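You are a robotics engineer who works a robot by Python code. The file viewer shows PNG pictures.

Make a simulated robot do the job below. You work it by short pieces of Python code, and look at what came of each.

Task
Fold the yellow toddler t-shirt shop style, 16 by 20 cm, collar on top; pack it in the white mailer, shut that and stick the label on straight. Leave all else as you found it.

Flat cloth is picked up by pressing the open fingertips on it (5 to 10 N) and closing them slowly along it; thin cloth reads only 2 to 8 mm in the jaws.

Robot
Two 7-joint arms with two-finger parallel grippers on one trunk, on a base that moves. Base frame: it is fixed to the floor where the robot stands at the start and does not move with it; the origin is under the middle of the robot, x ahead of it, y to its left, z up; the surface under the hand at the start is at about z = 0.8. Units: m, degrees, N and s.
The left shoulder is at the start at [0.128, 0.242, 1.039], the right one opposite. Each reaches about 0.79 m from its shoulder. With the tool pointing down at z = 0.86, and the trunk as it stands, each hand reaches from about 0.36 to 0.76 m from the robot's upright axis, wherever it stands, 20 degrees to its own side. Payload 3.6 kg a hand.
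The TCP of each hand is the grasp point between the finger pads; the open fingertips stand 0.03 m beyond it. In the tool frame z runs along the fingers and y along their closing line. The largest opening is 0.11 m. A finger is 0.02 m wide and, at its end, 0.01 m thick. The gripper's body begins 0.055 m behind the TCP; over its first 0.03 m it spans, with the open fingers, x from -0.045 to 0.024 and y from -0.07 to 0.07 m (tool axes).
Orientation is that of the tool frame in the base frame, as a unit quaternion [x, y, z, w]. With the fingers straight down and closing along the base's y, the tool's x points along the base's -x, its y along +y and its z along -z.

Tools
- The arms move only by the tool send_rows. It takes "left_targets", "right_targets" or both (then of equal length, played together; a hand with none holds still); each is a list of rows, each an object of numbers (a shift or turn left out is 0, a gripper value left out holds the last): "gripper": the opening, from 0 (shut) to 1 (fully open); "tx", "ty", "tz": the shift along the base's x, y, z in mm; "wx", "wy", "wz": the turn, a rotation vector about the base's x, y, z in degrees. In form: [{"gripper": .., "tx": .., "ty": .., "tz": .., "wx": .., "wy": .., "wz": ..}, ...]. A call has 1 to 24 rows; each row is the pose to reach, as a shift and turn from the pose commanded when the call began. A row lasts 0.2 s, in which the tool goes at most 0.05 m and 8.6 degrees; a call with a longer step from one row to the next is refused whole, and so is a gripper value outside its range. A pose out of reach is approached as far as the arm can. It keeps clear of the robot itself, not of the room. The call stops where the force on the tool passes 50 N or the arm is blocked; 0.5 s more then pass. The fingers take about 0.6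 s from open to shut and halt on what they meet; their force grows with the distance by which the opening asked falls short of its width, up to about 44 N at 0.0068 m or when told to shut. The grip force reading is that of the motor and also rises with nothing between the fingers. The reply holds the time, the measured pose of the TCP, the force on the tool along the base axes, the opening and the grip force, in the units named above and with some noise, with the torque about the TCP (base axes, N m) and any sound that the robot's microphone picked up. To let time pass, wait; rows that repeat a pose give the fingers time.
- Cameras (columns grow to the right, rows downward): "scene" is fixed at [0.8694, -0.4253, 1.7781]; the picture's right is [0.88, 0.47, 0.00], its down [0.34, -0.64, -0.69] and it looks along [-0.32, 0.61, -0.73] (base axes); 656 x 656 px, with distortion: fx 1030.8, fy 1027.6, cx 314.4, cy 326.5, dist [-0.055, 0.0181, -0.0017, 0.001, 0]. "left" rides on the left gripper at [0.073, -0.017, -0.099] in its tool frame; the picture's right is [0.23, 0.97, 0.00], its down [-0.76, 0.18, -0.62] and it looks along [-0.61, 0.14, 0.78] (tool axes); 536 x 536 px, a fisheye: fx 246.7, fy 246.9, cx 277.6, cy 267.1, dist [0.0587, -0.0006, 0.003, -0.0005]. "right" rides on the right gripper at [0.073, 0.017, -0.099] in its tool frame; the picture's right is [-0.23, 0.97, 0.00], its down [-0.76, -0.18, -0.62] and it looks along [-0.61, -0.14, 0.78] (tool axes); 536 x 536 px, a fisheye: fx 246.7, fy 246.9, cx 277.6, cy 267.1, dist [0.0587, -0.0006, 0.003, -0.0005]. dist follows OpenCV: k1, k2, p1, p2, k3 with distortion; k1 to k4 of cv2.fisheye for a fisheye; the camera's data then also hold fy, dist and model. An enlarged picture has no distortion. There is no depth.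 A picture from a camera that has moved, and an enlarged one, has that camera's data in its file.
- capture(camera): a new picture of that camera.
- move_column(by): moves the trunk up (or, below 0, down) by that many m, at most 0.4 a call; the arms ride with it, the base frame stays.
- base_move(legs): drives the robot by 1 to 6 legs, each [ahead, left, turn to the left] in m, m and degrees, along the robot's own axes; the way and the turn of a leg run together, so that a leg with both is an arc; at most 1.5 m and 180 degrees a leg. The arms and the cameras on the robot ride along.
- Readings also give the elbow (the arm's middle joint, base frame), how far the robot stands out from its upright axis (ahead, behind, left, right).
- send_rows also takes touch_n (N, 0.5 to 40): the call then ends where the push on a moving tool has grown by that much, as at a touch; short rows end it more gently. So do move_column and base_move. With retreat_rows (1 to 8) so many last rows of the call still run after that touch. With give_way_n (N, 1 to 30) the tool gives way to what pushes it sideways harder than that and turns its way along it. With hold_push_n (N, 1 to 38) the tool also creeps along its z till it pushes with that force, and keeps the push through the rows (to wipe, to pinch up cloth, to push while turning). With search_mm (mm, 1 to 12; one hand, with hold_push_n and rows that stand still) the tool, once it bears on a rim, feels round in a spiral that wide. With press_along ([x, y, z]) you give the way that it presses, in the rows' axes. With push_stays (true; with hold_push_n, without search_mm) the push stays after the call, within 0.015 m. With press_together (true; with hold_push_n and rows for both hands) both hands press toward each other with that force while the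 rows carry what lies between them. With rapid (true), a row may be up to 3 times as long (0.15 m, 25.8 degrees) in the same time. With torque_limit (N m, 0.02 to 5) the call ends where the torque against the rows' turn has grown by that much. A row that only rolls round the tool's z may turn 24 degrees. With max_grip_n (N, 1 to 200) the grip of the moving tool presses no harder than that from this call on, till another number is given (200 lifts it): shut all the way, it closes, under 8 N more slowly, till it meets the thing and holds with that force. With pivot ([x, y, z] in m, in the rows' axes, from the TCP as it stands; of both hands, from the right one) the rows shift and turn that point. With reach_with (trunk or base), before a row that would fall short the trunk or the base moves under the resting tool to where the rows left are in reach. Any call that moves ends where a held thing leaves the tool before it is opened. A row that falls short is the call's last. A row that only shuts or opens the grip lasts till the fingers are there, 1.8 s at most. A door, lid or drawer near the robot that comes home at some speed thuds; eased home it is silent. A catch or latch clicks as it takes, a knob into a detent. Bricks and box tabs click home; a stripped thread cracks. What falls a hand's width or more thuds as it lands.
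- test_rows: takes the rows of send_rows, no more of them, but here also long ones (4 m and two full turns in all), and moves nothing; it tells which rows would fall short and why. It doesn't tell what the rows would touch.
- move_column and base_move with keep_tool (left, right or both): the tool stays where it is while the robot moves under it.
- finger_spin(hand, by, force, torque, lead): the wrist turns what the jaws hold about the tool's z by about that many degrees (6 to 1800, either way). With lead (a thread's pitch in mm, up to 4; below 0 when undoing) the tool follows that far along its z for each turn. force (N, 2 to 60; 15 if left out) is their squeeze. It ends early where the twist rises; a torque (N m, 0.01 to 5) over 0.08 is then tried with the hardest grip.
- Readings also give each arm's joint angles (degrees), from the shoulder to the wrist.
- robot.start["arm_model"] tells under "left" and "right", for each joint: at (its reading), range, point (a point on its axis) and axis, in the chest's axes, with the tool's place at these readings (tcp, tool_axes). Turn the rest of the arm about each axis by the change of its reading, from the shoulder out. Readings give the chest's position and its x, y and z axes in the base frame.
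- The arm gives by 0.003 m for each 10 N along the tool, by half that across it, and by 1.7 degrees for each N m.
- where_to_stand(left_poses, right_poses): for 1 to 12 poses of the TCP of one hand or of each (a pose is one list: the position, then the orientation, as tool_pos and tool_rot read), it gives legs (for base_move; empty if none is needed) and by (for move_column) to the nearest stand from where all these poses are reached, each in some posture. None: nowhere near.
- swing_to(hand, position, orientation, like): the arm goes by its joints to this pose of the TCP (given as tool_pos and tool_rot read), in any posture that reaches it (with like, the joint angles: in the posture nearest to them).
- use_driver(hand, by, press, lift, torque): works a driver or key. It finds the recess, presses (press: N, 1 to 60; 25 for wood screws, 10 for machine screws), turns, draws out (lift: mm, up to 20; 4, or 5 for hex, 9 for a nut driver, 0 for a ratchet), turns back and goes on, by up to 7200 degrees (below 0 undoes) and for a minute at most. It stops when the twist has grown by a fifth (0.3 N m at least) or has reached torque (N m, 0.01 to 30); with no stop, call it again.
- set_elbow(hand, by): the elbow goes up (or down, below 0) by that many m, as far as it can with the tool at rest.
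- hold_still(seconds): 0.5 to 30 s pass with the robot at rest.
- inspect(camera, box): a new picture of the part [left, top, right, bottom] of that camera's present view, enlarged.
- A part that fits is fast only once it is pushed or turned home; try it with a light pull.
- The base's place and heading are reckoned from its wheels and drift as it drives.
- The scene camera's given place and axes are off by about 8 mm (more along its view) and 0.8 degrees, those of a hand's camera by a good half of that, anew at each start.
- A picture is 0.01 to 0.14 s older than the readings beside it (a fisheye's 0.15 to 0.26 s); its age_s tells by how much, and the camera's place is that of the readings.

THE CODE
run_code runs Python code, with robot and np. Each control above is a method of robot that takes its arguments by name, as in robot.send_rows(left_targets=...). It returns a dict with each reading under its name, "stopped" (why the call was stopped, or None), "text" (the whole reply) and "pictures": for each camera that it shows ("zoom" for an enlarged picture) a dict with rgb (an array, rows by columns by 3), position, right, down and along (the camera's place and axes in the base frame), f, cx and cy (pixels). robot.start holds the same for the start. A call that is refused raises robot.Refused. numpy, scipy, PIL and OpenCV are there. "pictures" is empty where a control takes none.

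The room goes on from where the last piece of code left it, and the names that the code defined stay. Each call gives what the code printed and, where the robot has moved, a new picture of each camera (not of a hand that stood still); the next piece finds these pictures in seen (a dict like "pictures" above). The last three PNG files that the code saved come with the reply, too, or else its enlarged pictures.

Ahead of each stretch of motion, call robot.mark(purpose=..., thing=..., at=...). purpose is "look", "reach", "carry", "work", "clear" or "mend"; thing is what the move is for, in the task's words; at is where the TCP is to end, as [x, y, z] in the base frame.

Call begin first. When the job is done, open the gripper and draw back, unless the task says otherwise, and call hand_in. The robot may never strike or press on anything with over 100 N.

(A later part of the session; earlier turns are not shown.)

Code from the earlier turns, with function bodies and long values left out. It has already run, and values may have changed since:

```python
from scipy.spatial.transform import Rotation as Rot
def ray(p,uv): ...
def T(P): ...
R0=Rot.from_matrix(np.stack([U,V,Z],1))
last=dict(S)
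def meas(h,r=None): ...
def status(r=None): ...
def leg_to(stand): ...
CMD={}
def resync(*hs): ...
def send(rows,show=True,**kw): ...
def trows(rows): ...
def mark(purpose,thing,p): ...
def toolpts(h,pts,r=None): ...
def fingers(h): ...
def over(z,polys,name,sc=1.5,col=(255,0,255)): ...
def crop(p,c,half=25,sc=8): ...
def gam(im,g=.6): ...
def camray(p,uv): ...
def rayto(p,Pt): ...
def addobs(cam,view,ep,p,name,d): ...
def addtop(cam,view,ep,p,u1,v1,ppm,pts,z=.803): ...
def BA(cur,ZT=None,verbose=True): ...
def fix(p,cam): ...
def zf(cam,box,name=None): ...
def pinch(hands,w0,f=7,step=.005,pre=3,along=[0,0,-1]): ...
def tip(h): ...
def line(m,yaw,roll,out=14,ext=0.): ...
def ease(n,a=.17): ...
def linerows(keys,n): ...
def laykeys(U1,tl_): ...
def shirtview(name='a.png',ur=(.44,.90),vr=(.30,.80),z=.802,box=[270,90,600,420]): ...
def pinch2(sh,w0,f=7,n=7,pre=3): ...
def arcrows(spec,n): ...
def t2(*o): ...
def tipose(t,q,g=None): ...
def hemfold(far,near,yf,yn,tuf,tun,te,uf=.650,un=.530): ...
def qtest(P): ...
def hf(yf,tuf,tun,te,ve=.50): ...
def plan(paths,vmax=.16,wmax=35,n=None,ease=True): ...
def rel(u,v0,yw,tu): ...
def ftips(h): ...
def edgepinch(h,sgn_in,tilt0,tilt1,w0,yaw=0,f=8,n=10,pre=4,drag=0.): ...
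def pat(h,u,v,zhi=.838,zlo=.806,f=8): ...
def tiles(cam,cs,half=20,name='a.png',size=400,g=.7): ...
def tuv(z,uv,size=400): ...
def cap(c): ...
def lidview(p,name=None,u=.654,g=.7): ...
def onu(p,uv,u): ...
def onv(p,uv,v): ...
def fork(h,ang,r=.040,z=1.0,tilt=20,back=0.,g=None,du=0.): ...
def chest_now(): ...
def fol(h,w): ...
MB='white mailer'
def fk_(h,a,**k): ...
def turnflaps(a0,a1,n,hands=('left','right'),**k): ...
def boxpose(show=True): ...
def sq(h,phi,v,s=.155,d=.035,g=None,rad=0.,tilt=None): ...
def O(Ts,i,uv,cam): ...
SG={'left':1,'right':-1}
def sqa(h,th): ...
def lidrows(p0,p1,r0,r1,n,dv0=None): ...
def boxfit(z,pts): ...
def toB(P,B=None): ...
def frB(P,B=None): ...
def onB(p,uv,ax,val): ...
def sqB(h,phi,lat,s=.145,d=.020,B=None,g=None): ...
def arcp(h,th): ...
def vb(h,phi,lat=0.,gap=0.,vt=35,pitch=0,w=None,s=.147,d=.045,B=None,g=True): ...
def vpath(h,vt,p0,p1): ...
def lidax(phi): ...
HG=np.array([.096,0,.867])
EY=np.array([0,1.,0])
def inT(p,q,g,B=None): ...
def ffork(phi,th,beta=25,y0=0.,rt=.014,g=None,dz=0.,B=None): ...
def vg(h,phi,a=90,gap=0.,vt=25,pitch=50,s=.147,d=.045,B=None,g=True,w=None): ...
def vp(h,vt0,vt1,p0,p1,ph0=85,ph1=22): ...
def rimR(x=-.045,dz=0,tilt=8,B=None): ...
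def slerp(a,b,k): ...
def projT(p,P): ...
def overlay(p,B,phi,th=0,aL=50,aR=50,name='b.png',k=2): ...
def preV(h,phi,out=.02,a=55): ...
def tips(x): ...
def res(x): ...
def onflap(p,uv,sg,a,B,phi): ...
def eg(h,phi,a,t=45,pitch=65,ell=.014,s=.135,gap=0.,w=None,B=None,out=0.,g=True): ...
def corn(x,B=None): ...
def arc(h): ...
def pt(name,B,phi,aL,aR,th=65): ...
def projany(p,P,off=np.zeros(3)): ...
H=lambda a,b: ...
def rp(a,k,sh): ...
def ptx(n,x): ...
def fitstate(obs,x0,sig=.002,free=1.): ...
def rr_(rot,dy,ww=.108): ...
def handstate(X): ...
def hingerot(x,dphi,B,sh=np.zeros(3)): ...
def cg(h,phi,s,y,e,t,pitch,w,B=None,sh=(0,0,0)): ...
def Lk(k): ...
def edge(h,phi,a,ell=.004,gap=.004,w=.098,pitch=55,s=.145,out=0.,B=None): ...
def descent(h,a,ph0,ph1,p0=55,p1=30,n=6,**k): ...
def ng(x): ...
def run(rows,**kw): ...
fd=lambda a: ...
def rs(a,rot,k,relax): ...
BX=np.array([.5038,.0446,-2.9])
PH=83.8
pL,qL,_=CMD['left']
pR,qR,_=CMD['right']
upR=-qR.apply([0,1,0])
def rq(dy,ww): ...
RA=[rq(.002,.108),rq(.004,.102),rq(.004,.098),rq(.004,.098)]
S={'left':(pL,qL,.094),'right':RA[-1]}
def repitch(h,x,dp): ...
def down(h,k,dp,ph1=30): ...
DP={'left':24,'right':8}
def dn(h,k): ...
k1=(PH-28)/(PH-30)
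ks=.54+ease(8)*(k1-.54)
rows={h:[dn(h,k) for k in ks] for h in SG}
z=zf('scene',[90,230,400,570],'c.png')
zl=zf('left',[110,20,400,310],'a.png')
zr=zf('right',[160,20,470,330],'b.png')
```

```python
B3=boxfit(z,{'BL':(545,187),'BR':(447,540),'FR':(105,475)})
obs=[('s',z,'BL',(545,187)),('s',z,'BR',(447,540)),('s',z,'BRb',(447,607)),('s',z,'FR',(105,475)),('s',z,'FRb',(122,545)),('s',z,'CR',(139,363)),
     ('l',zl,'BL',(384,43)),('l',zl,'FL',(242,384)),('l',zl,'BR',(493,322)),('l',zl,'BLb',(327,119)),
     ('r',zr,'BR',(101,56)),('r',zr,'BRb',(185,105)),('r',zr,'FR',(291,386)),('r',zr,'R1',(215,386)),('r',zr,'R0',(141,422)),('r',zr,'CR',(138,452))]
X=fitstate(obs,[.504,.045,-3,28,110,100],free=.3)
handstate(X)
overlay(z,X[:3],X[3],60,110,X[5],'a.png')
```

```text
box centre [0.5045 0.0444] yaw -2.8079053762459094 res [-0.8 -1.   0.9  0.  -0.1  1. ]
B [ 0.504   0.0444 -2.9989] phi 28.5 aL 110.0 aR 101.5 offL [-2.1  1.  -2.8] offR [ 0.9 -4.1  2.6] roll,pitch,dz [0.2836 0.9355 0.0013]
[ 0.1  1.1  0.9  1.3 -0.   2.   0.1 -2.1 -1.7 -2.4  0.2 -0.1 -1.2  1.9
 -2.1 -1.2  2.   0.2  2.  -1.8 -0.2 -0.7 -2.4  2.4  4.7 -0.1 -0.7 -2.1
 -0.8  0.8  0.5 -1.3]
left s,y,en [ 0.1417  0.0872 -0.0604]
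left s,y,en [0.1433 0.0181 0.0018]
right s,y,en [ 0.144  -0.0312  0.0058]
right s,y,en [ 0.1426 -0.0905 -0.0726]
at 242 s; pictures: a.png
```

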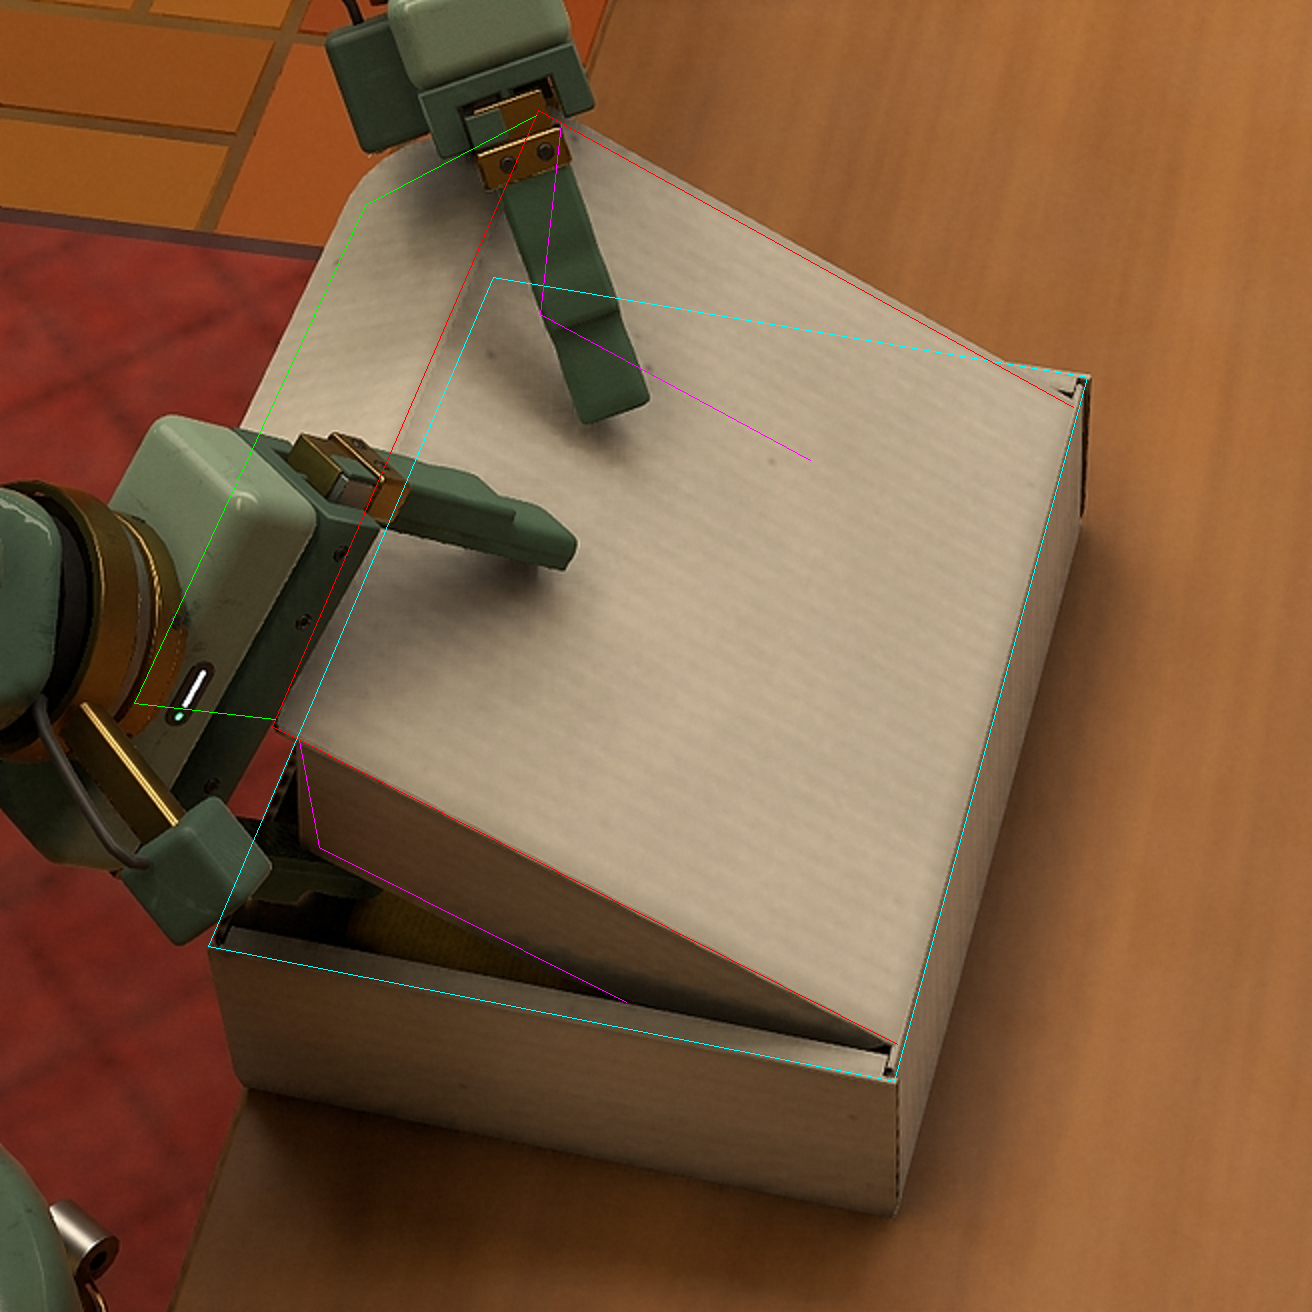

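```python
BX=np.array([.5043,.0444,-2.9]); BH={'left':BX+[-.0015,0,0],'right':BX+[0,-.001,0]}; PH=28.5
def ug(phi,s,y,e,psi,t,pitch,w,B=None):
    """left hand: middle of the lower pad's tip edge at lid coordinates (s,y,e); psi 0 = at the side, 90 = at the front"""
    es,en=lidax(phi); ps,t,p=np.radians([psi,t,pitch])
    eo=EY*np.cos(ps)+es*np.sin(ps); e2=es*np.cos(ps)-EY*np.sin(ps)
    z0=-eo*np.cos(t)-en*np.sin(t); up=en*np.cos(t)-eo*np.sin(t)
    z=z0*np.cos(p)-e2*np.sin(p); x=-(e2*np.cos(p)+z0*np.sin(p))
    return inT(HG+es*s+EY*y+en*e+up*w/2-z*.03,Rot.from_matrix(np.stack([x,np.cross(z,x),z],1)),w,BH['left'] if B is None else B)
def fv(phi,th,r=.036,y=.045,off=0.,gap=0.,w=.06,lean=6):
    T_=np.radians(th); s=.192+r*np.cos(T_)+(.0015+off)*np.sin(T_); e=-r*np.sin(T_)+(.0015+off)*np.cos(T_)
    return ug(phi,s,y,e,90,np.degrees(np.arccos((.0023+gap-e)/w)),-lean,w)
def boxpts(x):
    p,q,w=x; G=[]
    for xx in np.linspace(-.024,.024,3):
        for yy in np.linspace(-.075,.075,9):
            for zz in(-.055,-.08,-.105): G.append((xx,yy,zz))
    for yy in(-.018,.018):
        for zz in(-.055,-.09): G.append((-.045,yy,zz))
    for sy in(-1,1):
        for zz in np.linspace(-.05,.03,5):
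            for xx in(-.012,.012): G.append((xx,sy*(w/2+.012),zz))
    return p+q.apply(np.array(G))
def clear(a,b): return np.linalg.norm(boxpts(a)[:,None]-boxpts(b)[None],axis=2).min()
def lidc(x,phi,B=None):
    es,en=lidax(phi); o=[]
    for sy in(-1,1):
        c=toB(x[0]+x[1].apply([0,sy*x[2]/2,.03]),B); o.append(np.round([(c-HG)@es,c[1],(c-HG)@en],3).tolist())
    return o
cL=(CMD['left'][0],CMD['left'][1],.094); print(lidc(cL,PH))
es,en=lidax(PH); QB=Rot.from_euler('z',BX[2],degrees=True)
WL=[(cL[0]+QB.apply(EY*.04+en*.006+es*.008),cL[1],.094),ug(PH,.185,.155,-.022,25,50,32,.085),ug(PH,.228,.125,-.010,60,58,10,.072),ug(PH,.23,.075,-.012,85,62,-4,.062),fv(PH,57,off=.008,gap=-.001)]
rows=plan({'left':WL},.12,36); print(len(rows['left']),trows(rows))
cR=(*meas('right'),.098)
for a in rows['left']: print(lidc(a,PH),round(a[2],3),'clear %.3f'%clear(a,cR),a[1].apply([0,0,1]).round(2))
W2=[fv(27,75),fv(25,95),fv(23,110),fv(15,110)]
print(qtest({'left':WL+W2}))
```

```text
[[0.135, 0.093, -0.056], [0.137, 0.023, 0.007]]
18 every row is in reach
[[0.136, 0.097, -0.056], [0.138, 0.027, 0.007]] 0.094 clear 0.035 [ 0.41 -0.47 -0.78]
[[0.137, 0.109, -0.055], [0.139, 0.039, 0.008]] 0.094 clear 0.047 [ 0.41 -0.47 -0.78]
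[[0.141, 0.125, -0.052], [0.143, 0.056, 0.011]] 0.094 clear 0.064 [ 0.41 -0.47 -0.78]
[[0.147, 0.138, -0.047], [0.148, 0.069, 0.015]] 0.093 clear 0.077 [ 0.41 -0.47 -0.79]
[[0.161, 0.147, -0.037], [0.152, 0.081, 0.023]] 0.09 clear 0.090 [ 0.38 -0.41 -0.83]
[[0.177, 0.154, -0.027], [0.156, 0.091, 0.029]] 0.087 clear 0.101 [ 0.33 -0.33 -0.88]
[[0.189, 0.154, -0.022], [0.16, 0.097, 0.032]] 0.084 clear 0.107 [ 0.29 -0.27 -0.92]
[[0.201, 0.151, -0.018], [0.164, 0.099, 0.033]] 0.081 clear 0.109 [ 0.24 -0.22 -0.94]
[[0.212, 0.145, -0.015], [0.169, 0.099, 0.032]] 0.079 clear 0.109 [ 0.19 -0.18 -0.97]
[[0.221, 0.137, -0.012], [0.173, 0.097, 0.031]] 0.076 clear 0.108 [ 0.13 -0.15 -0.98]
[[0.228, 0.128, -0.011], [0.176, 0.095, 0.028]] 0.073 clear 0.107 [ 0.08 -0.12 -0.99]
[[0.231, 0.118, -0.011], [0.177, 0.092, 0.026]] 0.07 clear 0.104 [ 0.05 -0.11 -0.99]
[[0.233, 0.105, -0.011], [0.177, 0.087, 0.023]] 0.067 clear 0.099 [ 0.02 -0.11 -0.99]
[[0.233, 0.089, -0.012], [0.177, 0.079, 0.02]] 0.065 clear 0.092 [-0.   -0.11 -0.99]
[[0.231, 0.073, -0.013], [0.177, 0.069, 0.016]] 0.062 clear 0.082 [-0.02 -0.11 -0.99]
[[0.227, 0.058, -0.019], [0.172, 0.057, 0.009]] 0.061 clear 0.069 [-0.04 -0.1  -0.99]
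[[0.222, 0.048, -0.024], [0.168, 0.048, 0.003]] 0.06 clear 0.060 [-0.05 -0.1  -0.99]
[[0.221, 0.045, -0.026], [0.167, 0.045, 0.001]] 0.06 clear 0.057 [-0.05 -0.1  -0.99]
every row is in reach
at 242 s; pictures: scene
```

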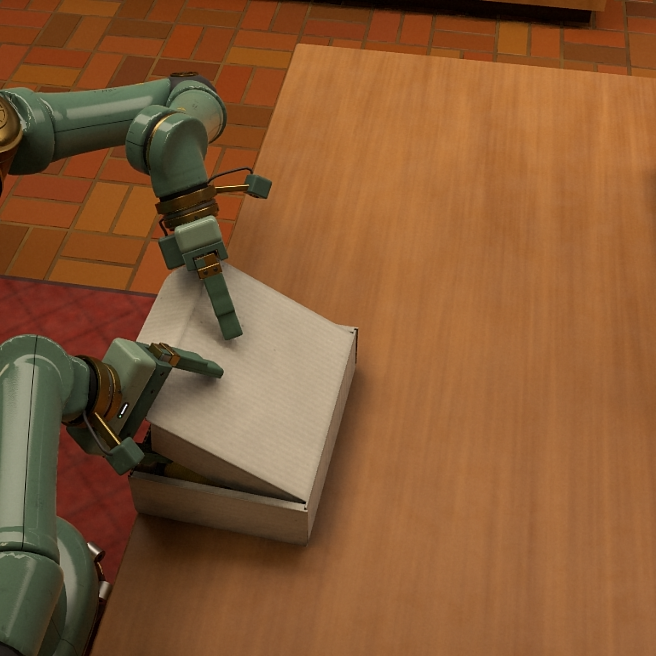

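```python
mark('reach',MB,WL[-1][0])
r=run(rows)
z=zf('scene',[70,210,400,570],'c.png'); zl=zf('left',[130,60,420,350],'a.png'); cl,cr=cap('left'),cap('right')
overlay(zl,BH['left'],28.5,60,91,100,'a.png')
```

```text
t=245.9 stop=None
  L p=[0.428  0.0968 0.979 ] z=[-0.05 -0.1  -0.99] y=[ 1.   -0.05 -0.04] F=[0.7 0.7 2.4] w=0.0619 gf=0.3
  R p=[ 0.4466 -0.0348  0.9276] z=[ 0.53  0.48 -0.7 ] y=[-0.4  -0.59 -0.71] F=[-0.3 -2.2  2.6] w=0.0983 gf=2.5
  | left joints allow a turn about the tool's z of: [230.0, -190.0]
at 246 s; pictures: scene, left, c.png, a.png
```

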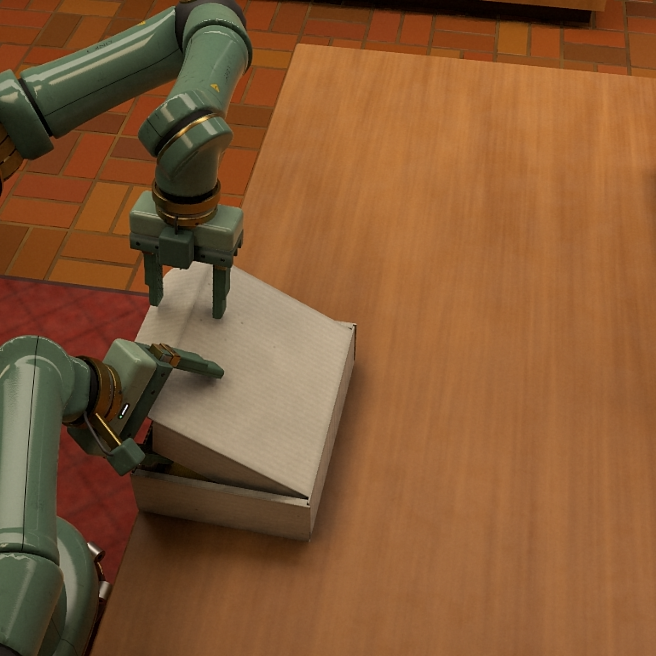

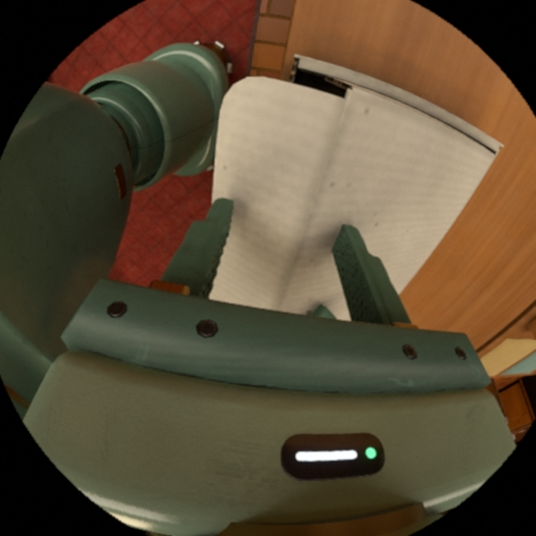

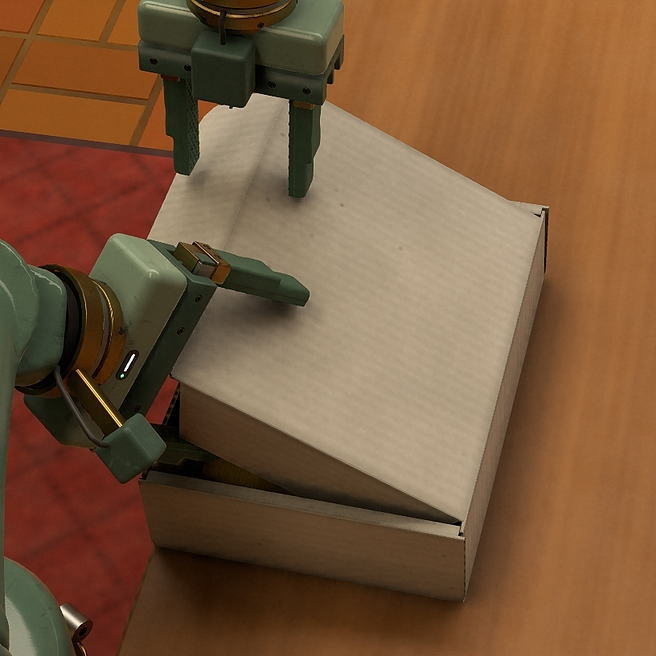

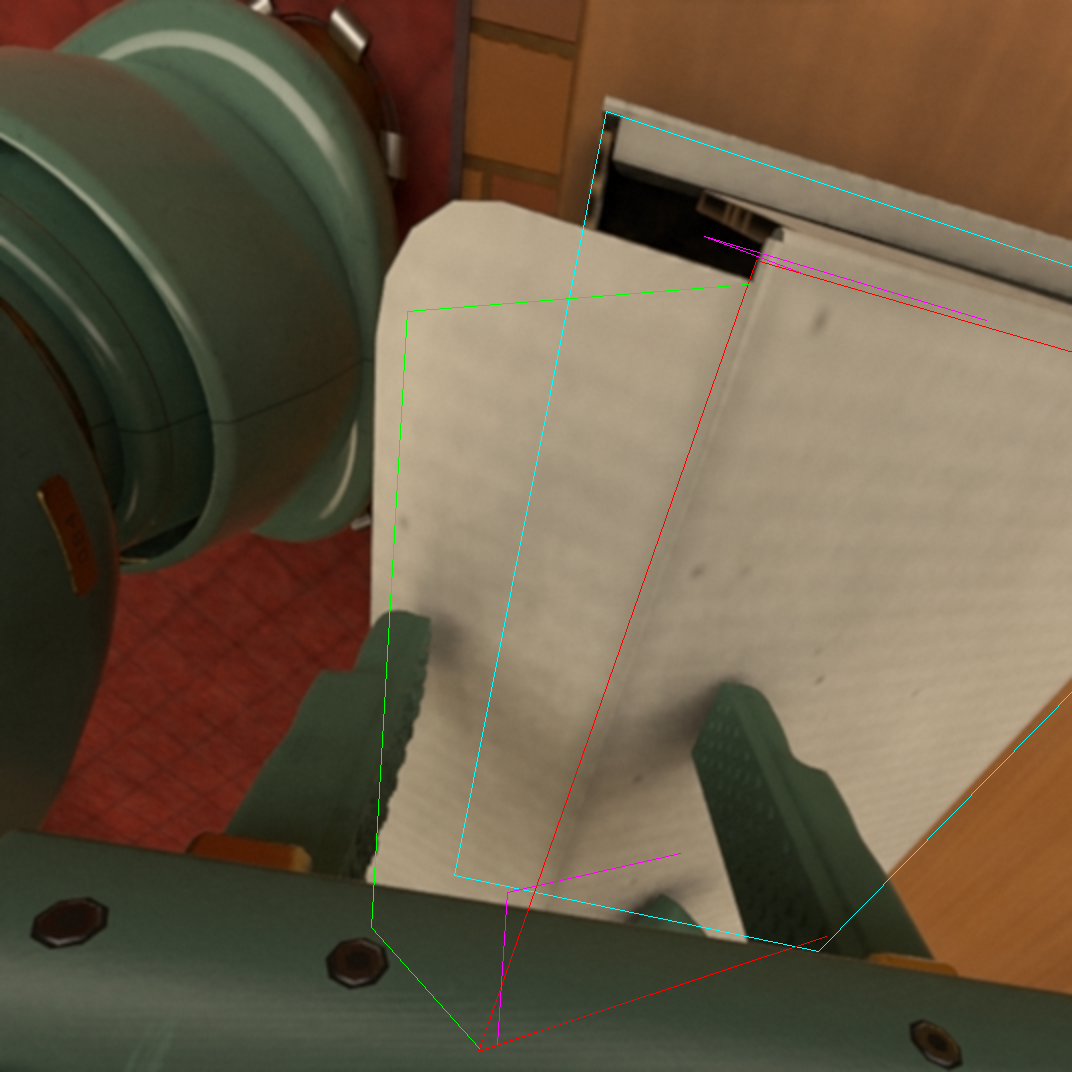

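```python
B4=boxfit(z,{'BL':(548,207),'BR':(465,538),'FR':(140,481)})
BX=B4.copy(); BH={'left':BX+[-.0005,0,0],'right':BX+[0,-.001,0]}; PH=28.3
es,en=lidax(PH); QB=Rot.from_euler('z',BX[2],degrees=True)
cR=(CMD['right'][0],CMD['right'][1],.098); print(lidc(cR,PH))
RB=Rot.from_matrix(np.array([[1,0,0],[0,-1,0],[0,0,-1.]]).T)
def back(gap=0.,y=.02,zt=.835,w=.10,lean=8,B=None):
    q=Rot.from_euler('y',lean,degrees=True)*RB   # finger tips lean toward the box
    return inT(np.array([.098+gap,y,zt])-q.apply([-.0095,0,.03]),q,w,BH['right'] if B is None else B)
bk=back(.004); print(bk[1].apply([0,0,1]))
zR=cR[1].apply([0,0,1]); EZ=np.array([0,0,1.])
w1=(cR[0]-zR*.022+QB.apply(-EY*.008),cR[1],.098)
w2=(cR[0]-zR*.04+QB.apply(-EY*.045+en*.012),cR[1],.098)
w3=(frB((.0,-.135,1.01)),slerp(cR[1],bk[1],.35),.098)
w4=(frB((.095,-.05,.965)),slerp(cR[1],bk[1],.75),.10)
w5=(back(.016)[0]+EZ*.04,bk[1],.10)
WR=[w1,w2,w3,w4,w5,bk]
rows=plan({'right':WR},.16,40); print(len(rows['right']),trows(rows))
cL=(*meas('left'),.062)
for a in rows['right']: print(lidc(a,PH),np.round(toB(a[0]),3),'clear %.3f'%clear(a,cL),a[1].apply([0,0,1]).round(2))
```

```text
box centre [0.5042 0.0486] yaw -1.8612571556147919 res [-0.3 -0.1  0.3 -0.4  0.   0.4]
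[[0.138, -0.041, 0.009], [0.138, -0.101, -0.068]]
[-0.1391  0.0045 -0.9903]
21 right hand would fall short: row 3, 4, 5, 17, 18, 19, 20 (row 3: joint 4 at its end (1 is at the shoulder); short by 0.018 m and 0.0 degrees; the last pose is in reach with the trunk moved by -0.05 m; with reach_with the robot looks for a place from which the rows are in reach)
[[0.141, -0.043, 0.01], [0.141, -0.103, -0.067]] [-0.057 -0.088  0.93 ] clear 0.059 [ 0.53  0.48 -0.7 ]
[[0.149, -0.051, 0.013], [0.149, -0.11, -0.064]] [-0.062 -0.095  0.936] clear 0.066 [ 0.53  0.48 -0.7 ]
[[0.157, -0.064, 0.02], [0.157, -0.124, -0.058]] [-0.067 -0.109  0.946] clear 0.081 [ 0.53  0.48 -0.7 ]
[[0.164, -0.091, 0.028], [0.164, -0.151, -0.05]] [-0.069 -0.136  0.956] clear 0.104 [ 0.53  0.48 -0.7 ]
[[0.17, -0.106, 0.038], [0.17, -0.165, -0.04]] [-0.07  -0.151  0.968] clear 0.111 [ 0.52  0.48 -0.7 ]
[[0.166, -0.102, 0.054], [0.168, -0.166, -0.02]] [-0.057 -0.148  0.983] clear 0.104 [ 0.48  0.47 -0.74]
[[0.152, -0.094, 0.073], [0.156, -0.166, 0.007]] [-0.032 -0.143  1.   ] clear 0.102 [ 0.39  0.44 -0.81]
[[0.135, -0.085, 0.087], [0.14, -0.164, 0.03]] [-0.006 -0.137  1.009] clear 0.099 [ 0.3   0.4  -0.87]
[[0.117, -0.076, 0.091], [0.124, -0.16, 0.04]] [ 0.014 -0.129  1.009] clear 0.095 [ 0.24  0.36 -0.9 ]
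[[0.098, -0.062, 0.091], [0.105, -0.149, 0.046]] [ 0.034 -0.115  1.003] clear 0.092 [ 0.18  0.32 -0.93]
[[0.078, -0.044, 0.088], [0.084, -0.135, 0.05]] [ 0.054 -0.099  0.995] clear 0.081 [ 0.13  0.29 -0.95]
[[0.058, -0.026, 0.083], [0.064, -0.119, 0.051]] [ 0.071 -0.08   0.984] clear 0.075 [ 0.08  0.25 -0.97]
[[0.041, -0.007, 0.076], [0.046, -0.103, 0.05]] [ 0.087 -0.061  0.972] clear 0.079 [ 0.03  0.21 -0.98]
[[0.026, 0.01, 0.068], [0.031, -0.088, 0.048]] [ 0.099 -0.044  0.961] clear 0.081 [-0.01  0.16 -0.99]
[[0.012, 0.031, 0.057], [0.015, -0.068, 0.044]] [ 0.11  -0.022  0.948] clear 0.082 [-0.06  0.11 -0.99]
[[-0.003, 0.052, 0.044], [-0.001, -0.048, 0.038]] [0.12  0.001 0.932] clear 0.087 [-0.11  0.05 -0.99]
[[-0.015, 0.066, 0.028], [-0.015, -0.034, 0.027]] [0.127 0.016 0.914] clear 0.098 [-0.13  0.01 -0.99]
[[-0.024, 0.069, 0.011], [-0.024, -0.031, 0.011]] [0.127 0.019 0.895] clear 0.104 [-0.14  0.   -0.99]
[[-0.028, 0.069, -0.006], [-0.028, -0.031, -0.006]] [0.122 0.019 0.878] clear 0.107 [-0.14  0.   -0.99]
[[-0.029, 0.069, -0.018], [-0.029, -0.031, -0.018]] [0.117 0.019 0.867] clear 0.110 [-0.14  0.   -0.99]
[[-0.029, 0.069, -0.022], [-0.029, -0.031, -0.022]] [0.116 0.019 0.863] clear 0.111 [-0.14  0.   -0.99]
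at 246 s; pictures: scene
```

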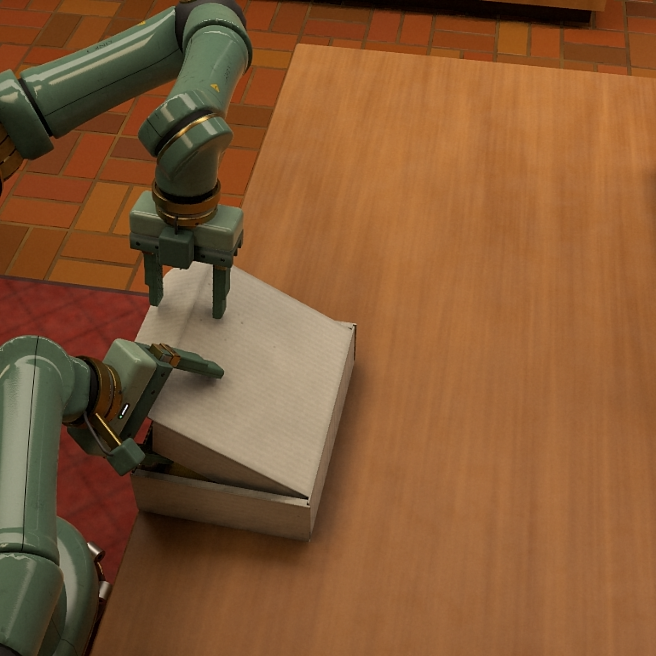

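```python
def back(gap=0.,y=.015,zt=.835,w=.09,lean=4,side=18,B=None):
    q=Rot.from_euler('y',lean,degrees=True)*Rot.from_euler('x',side,degrees=True)*RB
    return inT(np.array([.098+gap,y,zt])-q.apply([-.0095,0,.03]),q,w,BH['right'] if B is None else B)
bk=back(.004)
def mv(x,v): return (x[0]+QB.apply(np.array(v)),x[1],x[2])
w1=mv(repitch('right',cR,-7),es*.012+en*.006-EY*.018)
w2=mv(repitch('right',cR,-16),es*.016+en*.022-EY*.055)
w3=(frB((.0,-.14,1.005)),slerp(w2[1],bk[1],.35),.095)
w4=(frB((.095,-.06,.96)),slerp(w2[1],bk[1],.75),.09)
w5=(back(.016)[0]+EZ*.045,bk[1],.09)
WR=[w1,w2,w3,w4,w5,bk]
rows=plan({'right':WR},.16,40); print(len(rows['right']),trows(rows))
def lowest(x):
    P_=[toB(x[0]+x[1].apply([xx,sy*(x[2]/2+t_),zz])) for sy in(1,) for xx in(-.01,.01) for t_ in(0,.011) for zz in(.03,.015,0)]
    P_=[p for p in P_ if -.136<p[1]<-.1225 and abs(p[0])<.1]
    return round(min(p[2] for p in P_)-.868,3) if P_ else None
for a in rows['right']: print(lidc(a,PH),np.round(toB(a[0]),3),'clear %.3f'%clear(a,cL),a[1].apply([0,0,1]).round(2),lowest(a))
```

```text
16 every row is in reach
[[0.141, -0.044, 0.01], [0.141, -0.104, -0.068]] [-0.057 -0.089  0.93 ] clear 0.060 [ 0.51  0.5  -0.71] 0.01
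[[0.148, -0.055, 0.014], [0.148, -0.114, -0.064]] [-0.059 -0.101  0.936] clear 0.071 [ 0.45  0.54 -0.71] 0.005
[[0.152, -0.082, 0.022], [0.152, -0.141, -0.056]] [-0.056 -0.131  0.946] clear 0.101 [ 0.35  0.61 -0.71] None
[[0.153, -0.094, 0.037], [0.152, -0.154, -0.039]] [-0.046 -0.144  0.96 ] clear 0.108 [ 0.27  0.64 -0.72] None
[[0.149, -0.09, 0.067], [0.147, -0.157, -0.002]] [-0.025 -0.142  0.989] clear 0.101 [ 0.21  0.61 -0.77] None
[[0.136, -0.087, 0.087], [0.133, -0.16, 0.026]] [ 0.    -0.14   1.005] clear 0.102 [ 0.16  0.56 -0.82] None
[[0.114, -0.077, 0.091], [0.11, -0.153, 0.036]] [ 0.024 -0.131  1.001] clear 0.099 [ 0.12  0.52 -0.84] None
[[0.089, -0.059, 0.09], [0.084, -0.137, 0.04]] [ 0.049 -0.112  0.991] clear 0.097 [ 0.08  0.49 -0.87] 0.075
[[0.063, -0.035, 0.086], [0.057, -0.115, 0.041]] [ 0.072 -0.089  0.978] clear 0.095 [ 0.05  0.46 -0.89] 0.057
[[0.041, -0.012, 0.079], [0.033, -0.093, 0.039]] [ 0.091 -0.066  0.964] clear 0.091 [ 0.03  0.43 -0.9 ] None
[[0.022, 0.012, 0.07], [0.013, -0.071, 0.035]] [ 0.106 -0.041  0.949] clear 0.093 [-0.01  0.39 -0.92] None
[[0.004, 0.04, 0.057], [-0.007, -0.044, 0.028]] [ 0.119 -0.012  0.932] clear 0.095 [-0.04  0.34 -0.94] None
[[-0.011, 0.056, 0.039], [-0.023, -0.029, 0.014]] [0.125 0.004 0.911] clear 0.097 [-0.06  0.31 -0.95] None
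[[-0.02, 0.057, 0.016], [-0.031, -0.029, -0.009]] [0.122 0.005 0.887] clear 0.104 [-0.06  0.31 -0.95] None
[[-0.023, 0.057, -0.002], [-0.034, -0.029, -0.027]] [0.116 0.005 0.869] clear 0.108 [-0.06  0.31 -0.95] None
[[-0.023, 0.057, -0.009], [-0.035, -0.029, -0.034]] [0.113 0.005 0.863] clear 0.108 [-0.06  0.31 -0.95] None
at 246 s; pictures: scene
```

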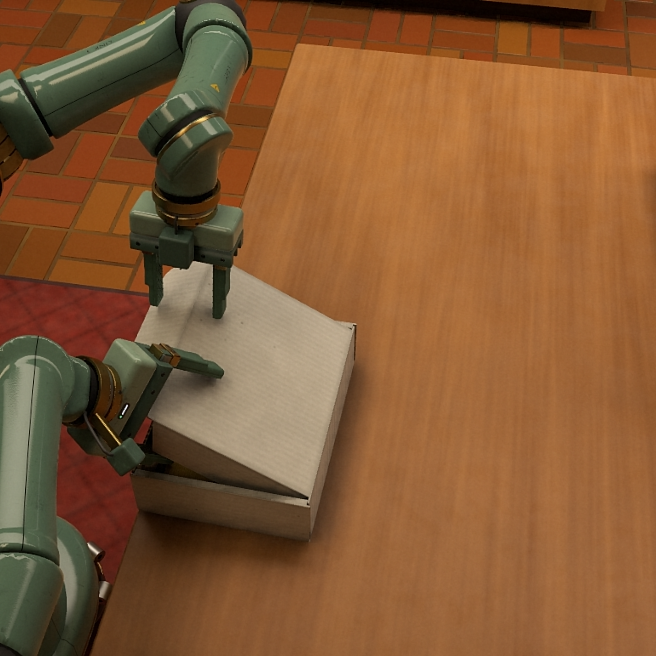

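```python
def back(gap=0.,y=.022,zt=.835,w=.09,lean=4,side=18,B=None):
    q=Rot.from_euler('y',lean,degrees=True)*Rot.from_euler('x',side,degrees=True)*RB
    return inT(np.array([.098+gap,y,zt])-q.apply([-.0095,0,.03]),q,w,BH['right'] if B is None else B)
bk=back(.004)
w1=mv(repitch('right',cR,-7),es*.019+en*.010-EY*.013)
w2=mv(repitch('right',cR,-16),es*.022+en*.028-EY*.052)
w3=(frB((.0,-.14,1.005)),slerp(w2[1],bk[1],.35),.095)
w4=(frB((.095,-.055,.96)),slerp(w2[1],bk[1],.75),.09)
w5=(back(.016)[0]+EZ*.045,bk[1],.09)
WR=[w1,w2,w3,w4,w5,bk]
rows=plan({'right':WR},.14,40); print(len(rows['right']),trows(rows))
R_=[cR]+rows['right']
for a,b in zip(R_[:5],R_[1:6]):
    print([lowest((a[0]+(b[0]-a[0])*k,slerp(a[1],b[1],k),.098)) for k in(.25,.5,.75,1)],lidc(b,PH))
```

```text
18 every row is in reach
[np.float64(0.02), np.float64(0.021), np.float64(0.022), np.float64(0.012)] [[0.143, -0.043, 0.011], [0.143, -0.102, -0.067]]
[np.float64(0.014), np.float64(0.016), np.float64(0.019), np.float64(0.021)] [[0.153, -0.05, 0.016], [0.153, -0.109, -0.062]]
[np.float64(0.013), np.float64(0.015), np.float64(0.017), np.float64(0.02)] [[0.159, -0.069, 0.025], [0.159, -0.128, -0.053]]
[np.float64(0.022), np.float64(0.033), None, None] [[0.158, -0.092, 0.036], [0.159, -0.151, -0.042]]
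[None, None, None, None] [[0.155, -0.09, 0.056], [0.154, -0.154, -0.017]]
at 246 s; pictures: scene
```

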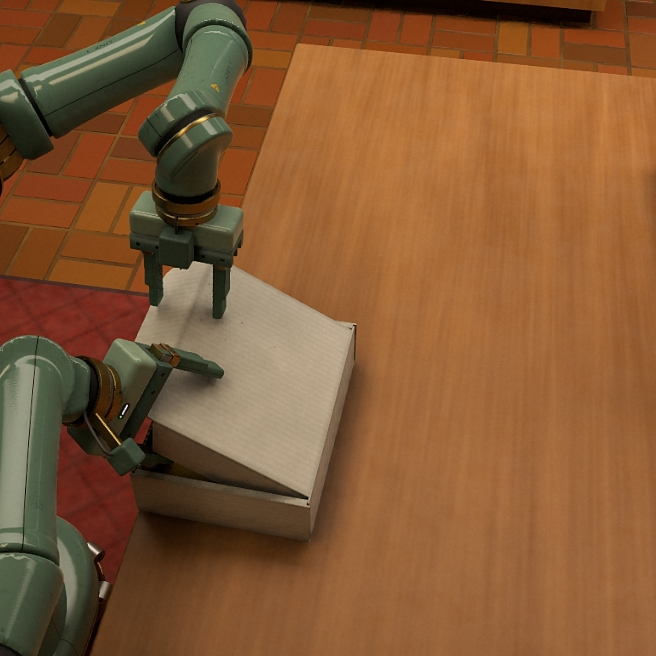

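```python
mark('reach',MB,bk[0])
r=run(rows)
z=zf('scene',[70,210,400,570],'c.png'); zl=zf('left',[170,30,520,350],'a.png'); zr=zf('right',[130,100,460,350],'b.png'); cl,cr=cap('left'),cap('right')
```

```text
.. stopped in row 4 (right hand): the held thing left the tool;
t=250.6 stop=None
  L p=[0.428  0.0967 0.9787] z=[-0.05 -0.1  -0.99] y=[ 1.   -0.05 -0.04] F=[ 0.6 -0.2  1.2] w=0.0619 gf=0.6
  R p=[0.6182 0.0565 0.8627] z=[-0.06  0.31 -0.95] y=[-0.05 -0.95 -0.31] F=[ 0.  -0.5  0.9] w=0.0918 gf=0.1
  | right joints allow a turn about the tool's z of: [140.0, -200.0]
at 251 s; pictures: scene, right, c.png, a.png, b.png
```

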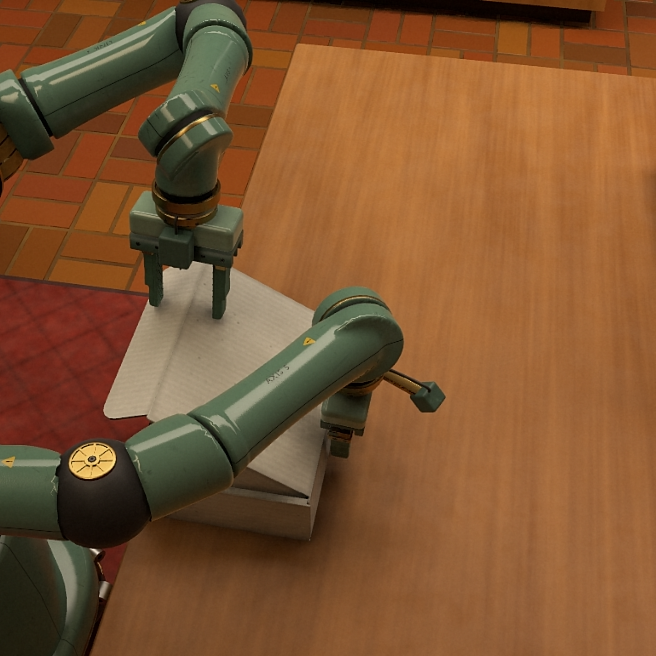

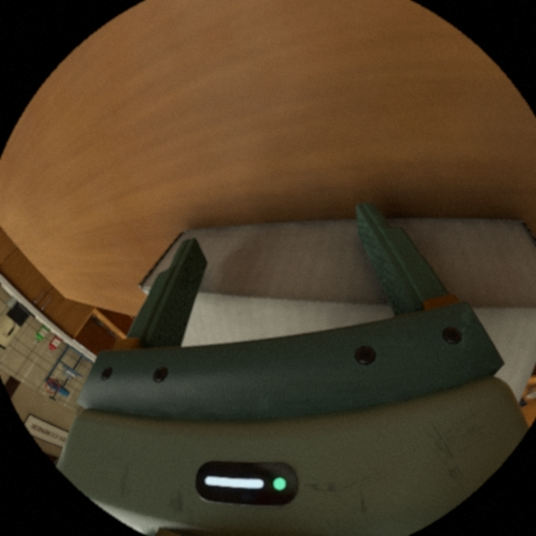

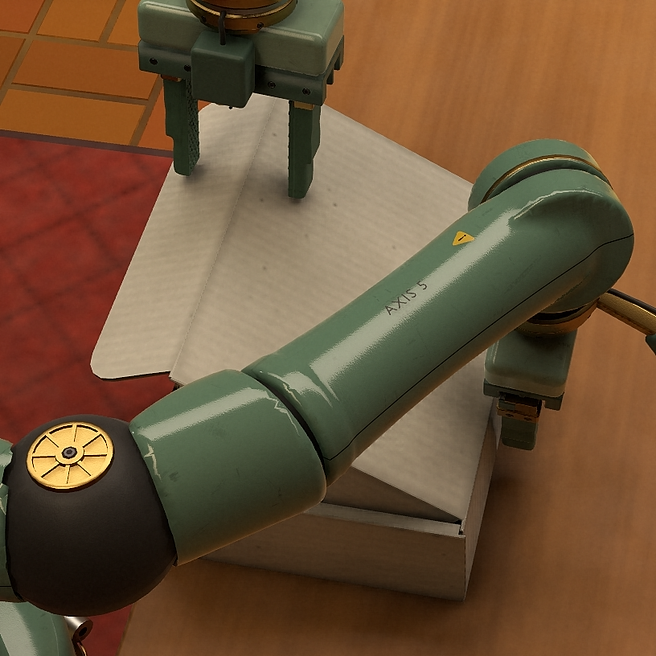

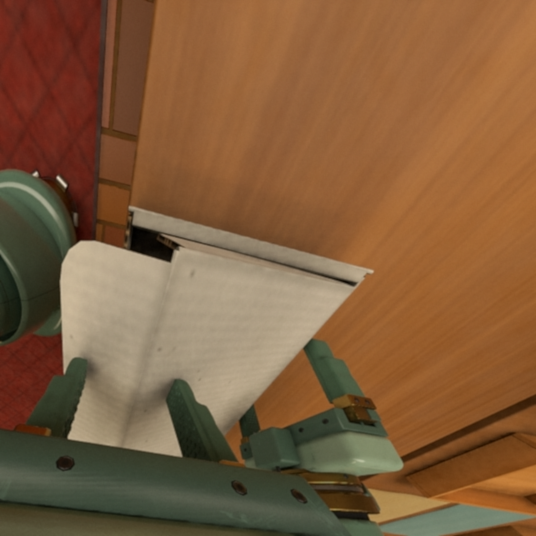

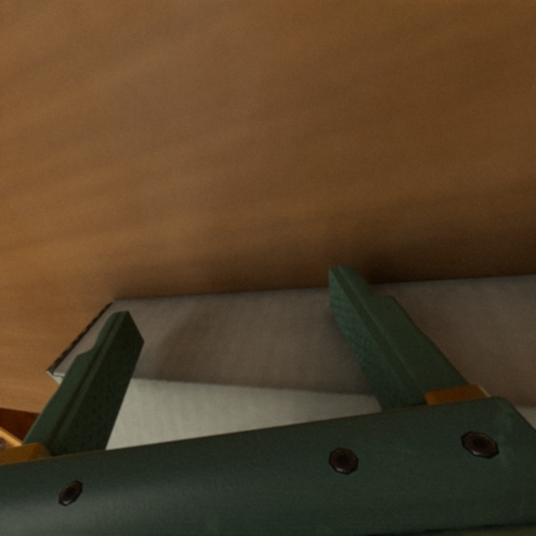

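```python
BH['left']=BX+[.001,0,0]
WL=[fv(28.3-4.3*k,52+59*k,w=.0615,y=.042) for k in np.linspace(.06,1,9)]
WL=[(a,b,None) for a,b,_ in WL]
cR=tuple(CMD['right'])
WR=[mv(cR,[-.003*min(1,k*2),0,0]) for k in np.linspace(.1,1,9)]
rows=plan({'left':WL,'right':WR},.03,25); print(len(rows['left']),trows(rows))
mark('work',MB,WL[-1][0])
r=run(rows)
z=zf('scene',[70,210,400,570],'c.png'); zl=zf('left',[170,30,420,300],'a.png'); cl,cr=cap('left'),cap('right')
overlay(zl,BH['left'],24,111,91,91,'a.png')
```

```text
9 every row is in reach
t=252.6 stop=None
  L p=[0.4452 0.0958 0.9467] z=[ 0.21 -0.11 -0.97] y=[ 0.98 -0.03  0.21] F=[-5.8  0.6  3.8] w=0.0597 gf=3.0
  R p=[0.6163 0.0563 0.8629] z=[-0.05  0.31 -0.95] y=[-0.05 -0.95 -0.31] F=[ 5.9 -1.   0.7] w=0.0888 gf=0.0
  | left joints allow a turn about the tool's z of: [240.0, -180.0]
  | right joints allow a turn about the tool's z of: [140.0, -200.0]
at 253 s; pictures: scene, right, left, c.png, a.png
```

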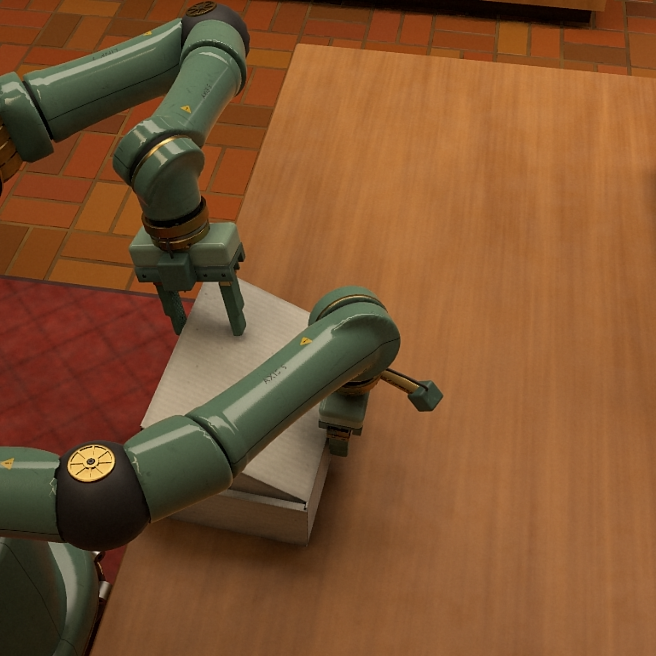

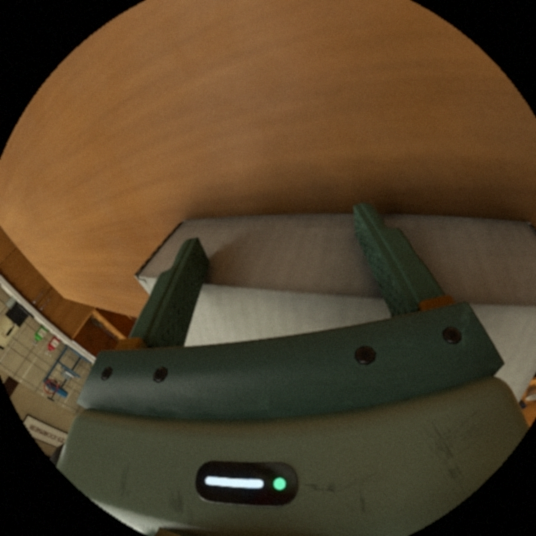

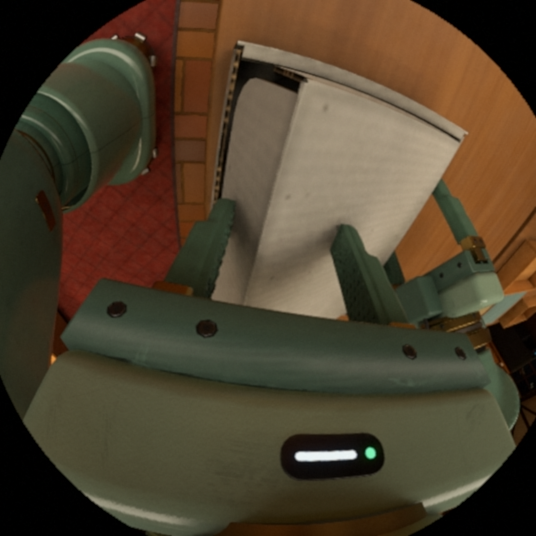

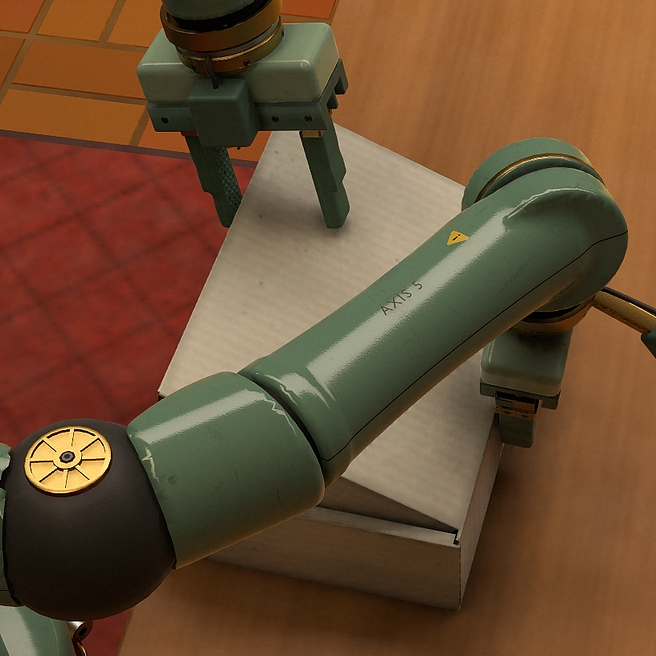

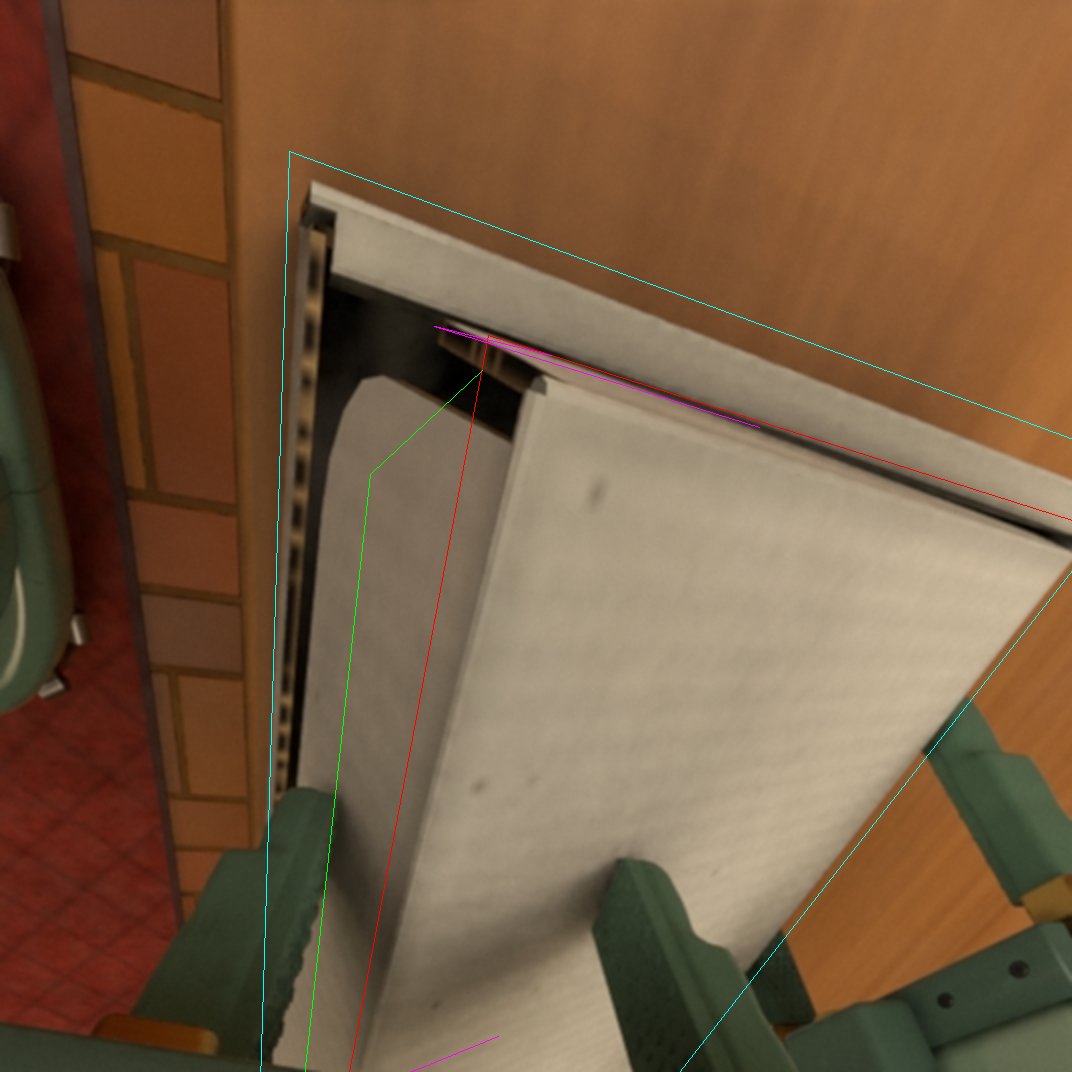

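```python
obs=[('s',z,'BR',(460,547)),('s',z,'BRb',(459,610)),('s',z,'CR',(159,395)),('l',zl,'FL',H(311,182)),('l',zl,'CL',H(541,384)),('l',cl,'BL',(467,133)),
     ('r',cr,'BRb',(531,222)),('r',cr,'BLb',(184,219)),('r',cr,'BL',(135,274))]
X=fitstate(obs,[.507,.044,-3,24,91,91],free=.2)
Bl=X[:3]+[X[6],X[7],0]
def rayB(p,uv,B,dz=0):
    c=toB(T(p['position']),B); d=toB(T(p['position']+ray(p,uv)),B)-c; return c-[0,0,dz],d
def flapedge(p,uv,B,phi,dz=0,r=.06):
    c,d=rayB(p,uv,B,dz); C=HG+lidax(phi)[0]*.192; a=(c-C)[[0,2]]; b=d[[0,2]]
    t=(-(a@b)+np.sqrt((a@b)**2-(b@b)*(a@a-r*r)))/(b@b); Pp=c+d*t; es,en=lidax(phi)
    return np.round(Pp,4),round(np.degrees(np.arctan2(-(Pp-C)@en,(Pp-C)@es)),1)
for uv in((328,480),(312,620),(298,780)): print(flapedge(zl,H(*uv),Bl,X[3],X[8]))
for uv in((316,400),(300,620),(290,780)):
    c,d=rayB(zl,H(*uv),Bl,X[8]); print('rim inner',np.round(c+d*(.868-c[2])/d[2],4))
print(lidc((*meas('left'),last['left_width']),X[3],Bl))
```

```text
B [ 0.5046  0.0439 -3.2237] phi 24.3 aL 91.0 aR 91.0 offL [ 0.7  0.1 -2.5] offR [-1.5 -4.8  0.5] roll,pitch,dz [-0.1889  0.5841 -0.    ]
[-0.2  0.8 -0.3  2.2  0.2 -3.   1.1  0.4 -1.7 -0.5  0.6 -0.  -0.4 -1.7
  0.3  0.3 -0.5  1.5]
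(array([-0.0922,  0.1001,  0.8874]), np.float64(101.6))
(array([-0.0928,  0.0768,  0.8875]), np.float64(101.0))
(array([-0.0926,  0.041 ,  0.8875]), np.float64(101.2))
rim inner [-0.0946  0.1084  0.868 ]
rim inner [-0.0943  0.0699  0.868 ]
rim inner [-0.0936  0.0295  0.868 ]
[[0.184, 0.045, -0.034], [0.136, 0.046, 0.001]]
at 253 s; pictures: none, as the robot has not moved
```

```python
BX=Bl.copy(); BH['left']=Bl.copy(); PH=24.3; es,en=lidax(PH); QB=Rot.from_euler('z',BX[2],degrees=True)
cL=(CMD['left'][0],CMD['left'][1],None)
def tuck(ds,dphi): return hingerot(mv(cL,-es*ds),dphi,BX)
R_=[tuck(.002,-.2),tuck(.0045,-.9),tuck(.0055,-2.2),tuck(.0055,-3.8),tuck(.0055,-5.4),tuck(.0055,-7),tuck(.0055,-8.4),tuck(.0055,-9)]
print(trows({'left':R_}))
mark('work',MB,R_[-1][0])
r=send({'left':R_},touch_n=12)
z=zf('scene',[70,210,400,570],'c.png'); zl=zf('left',[170,10,420,280],'a.png'); cl,cr=cap('left'),cap('right')
```

```text
every row is in reach
t=254.5 stop=None
  L p=[0.441  0.0955 0.9186] z=[ 0.35 -0.13 -0.93] y=[ 0.93 -0.03  0.36] F=[-5.8 -0.3  2.2] w=0.0595 gf=2.9
  R p=[0.6163 0.0563 0.863 ] z=[-0.05  0.31 -0.95] y=[-0.05 -0.95 -0.31] F=[ 5.6 -0.9  0.7] w=0.0888 gf=0.0
  | left joints allow a turn about the tool's z of: [240.0, -140.0]
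at 255 s; pictures: scene, left, c.png, a.png
```

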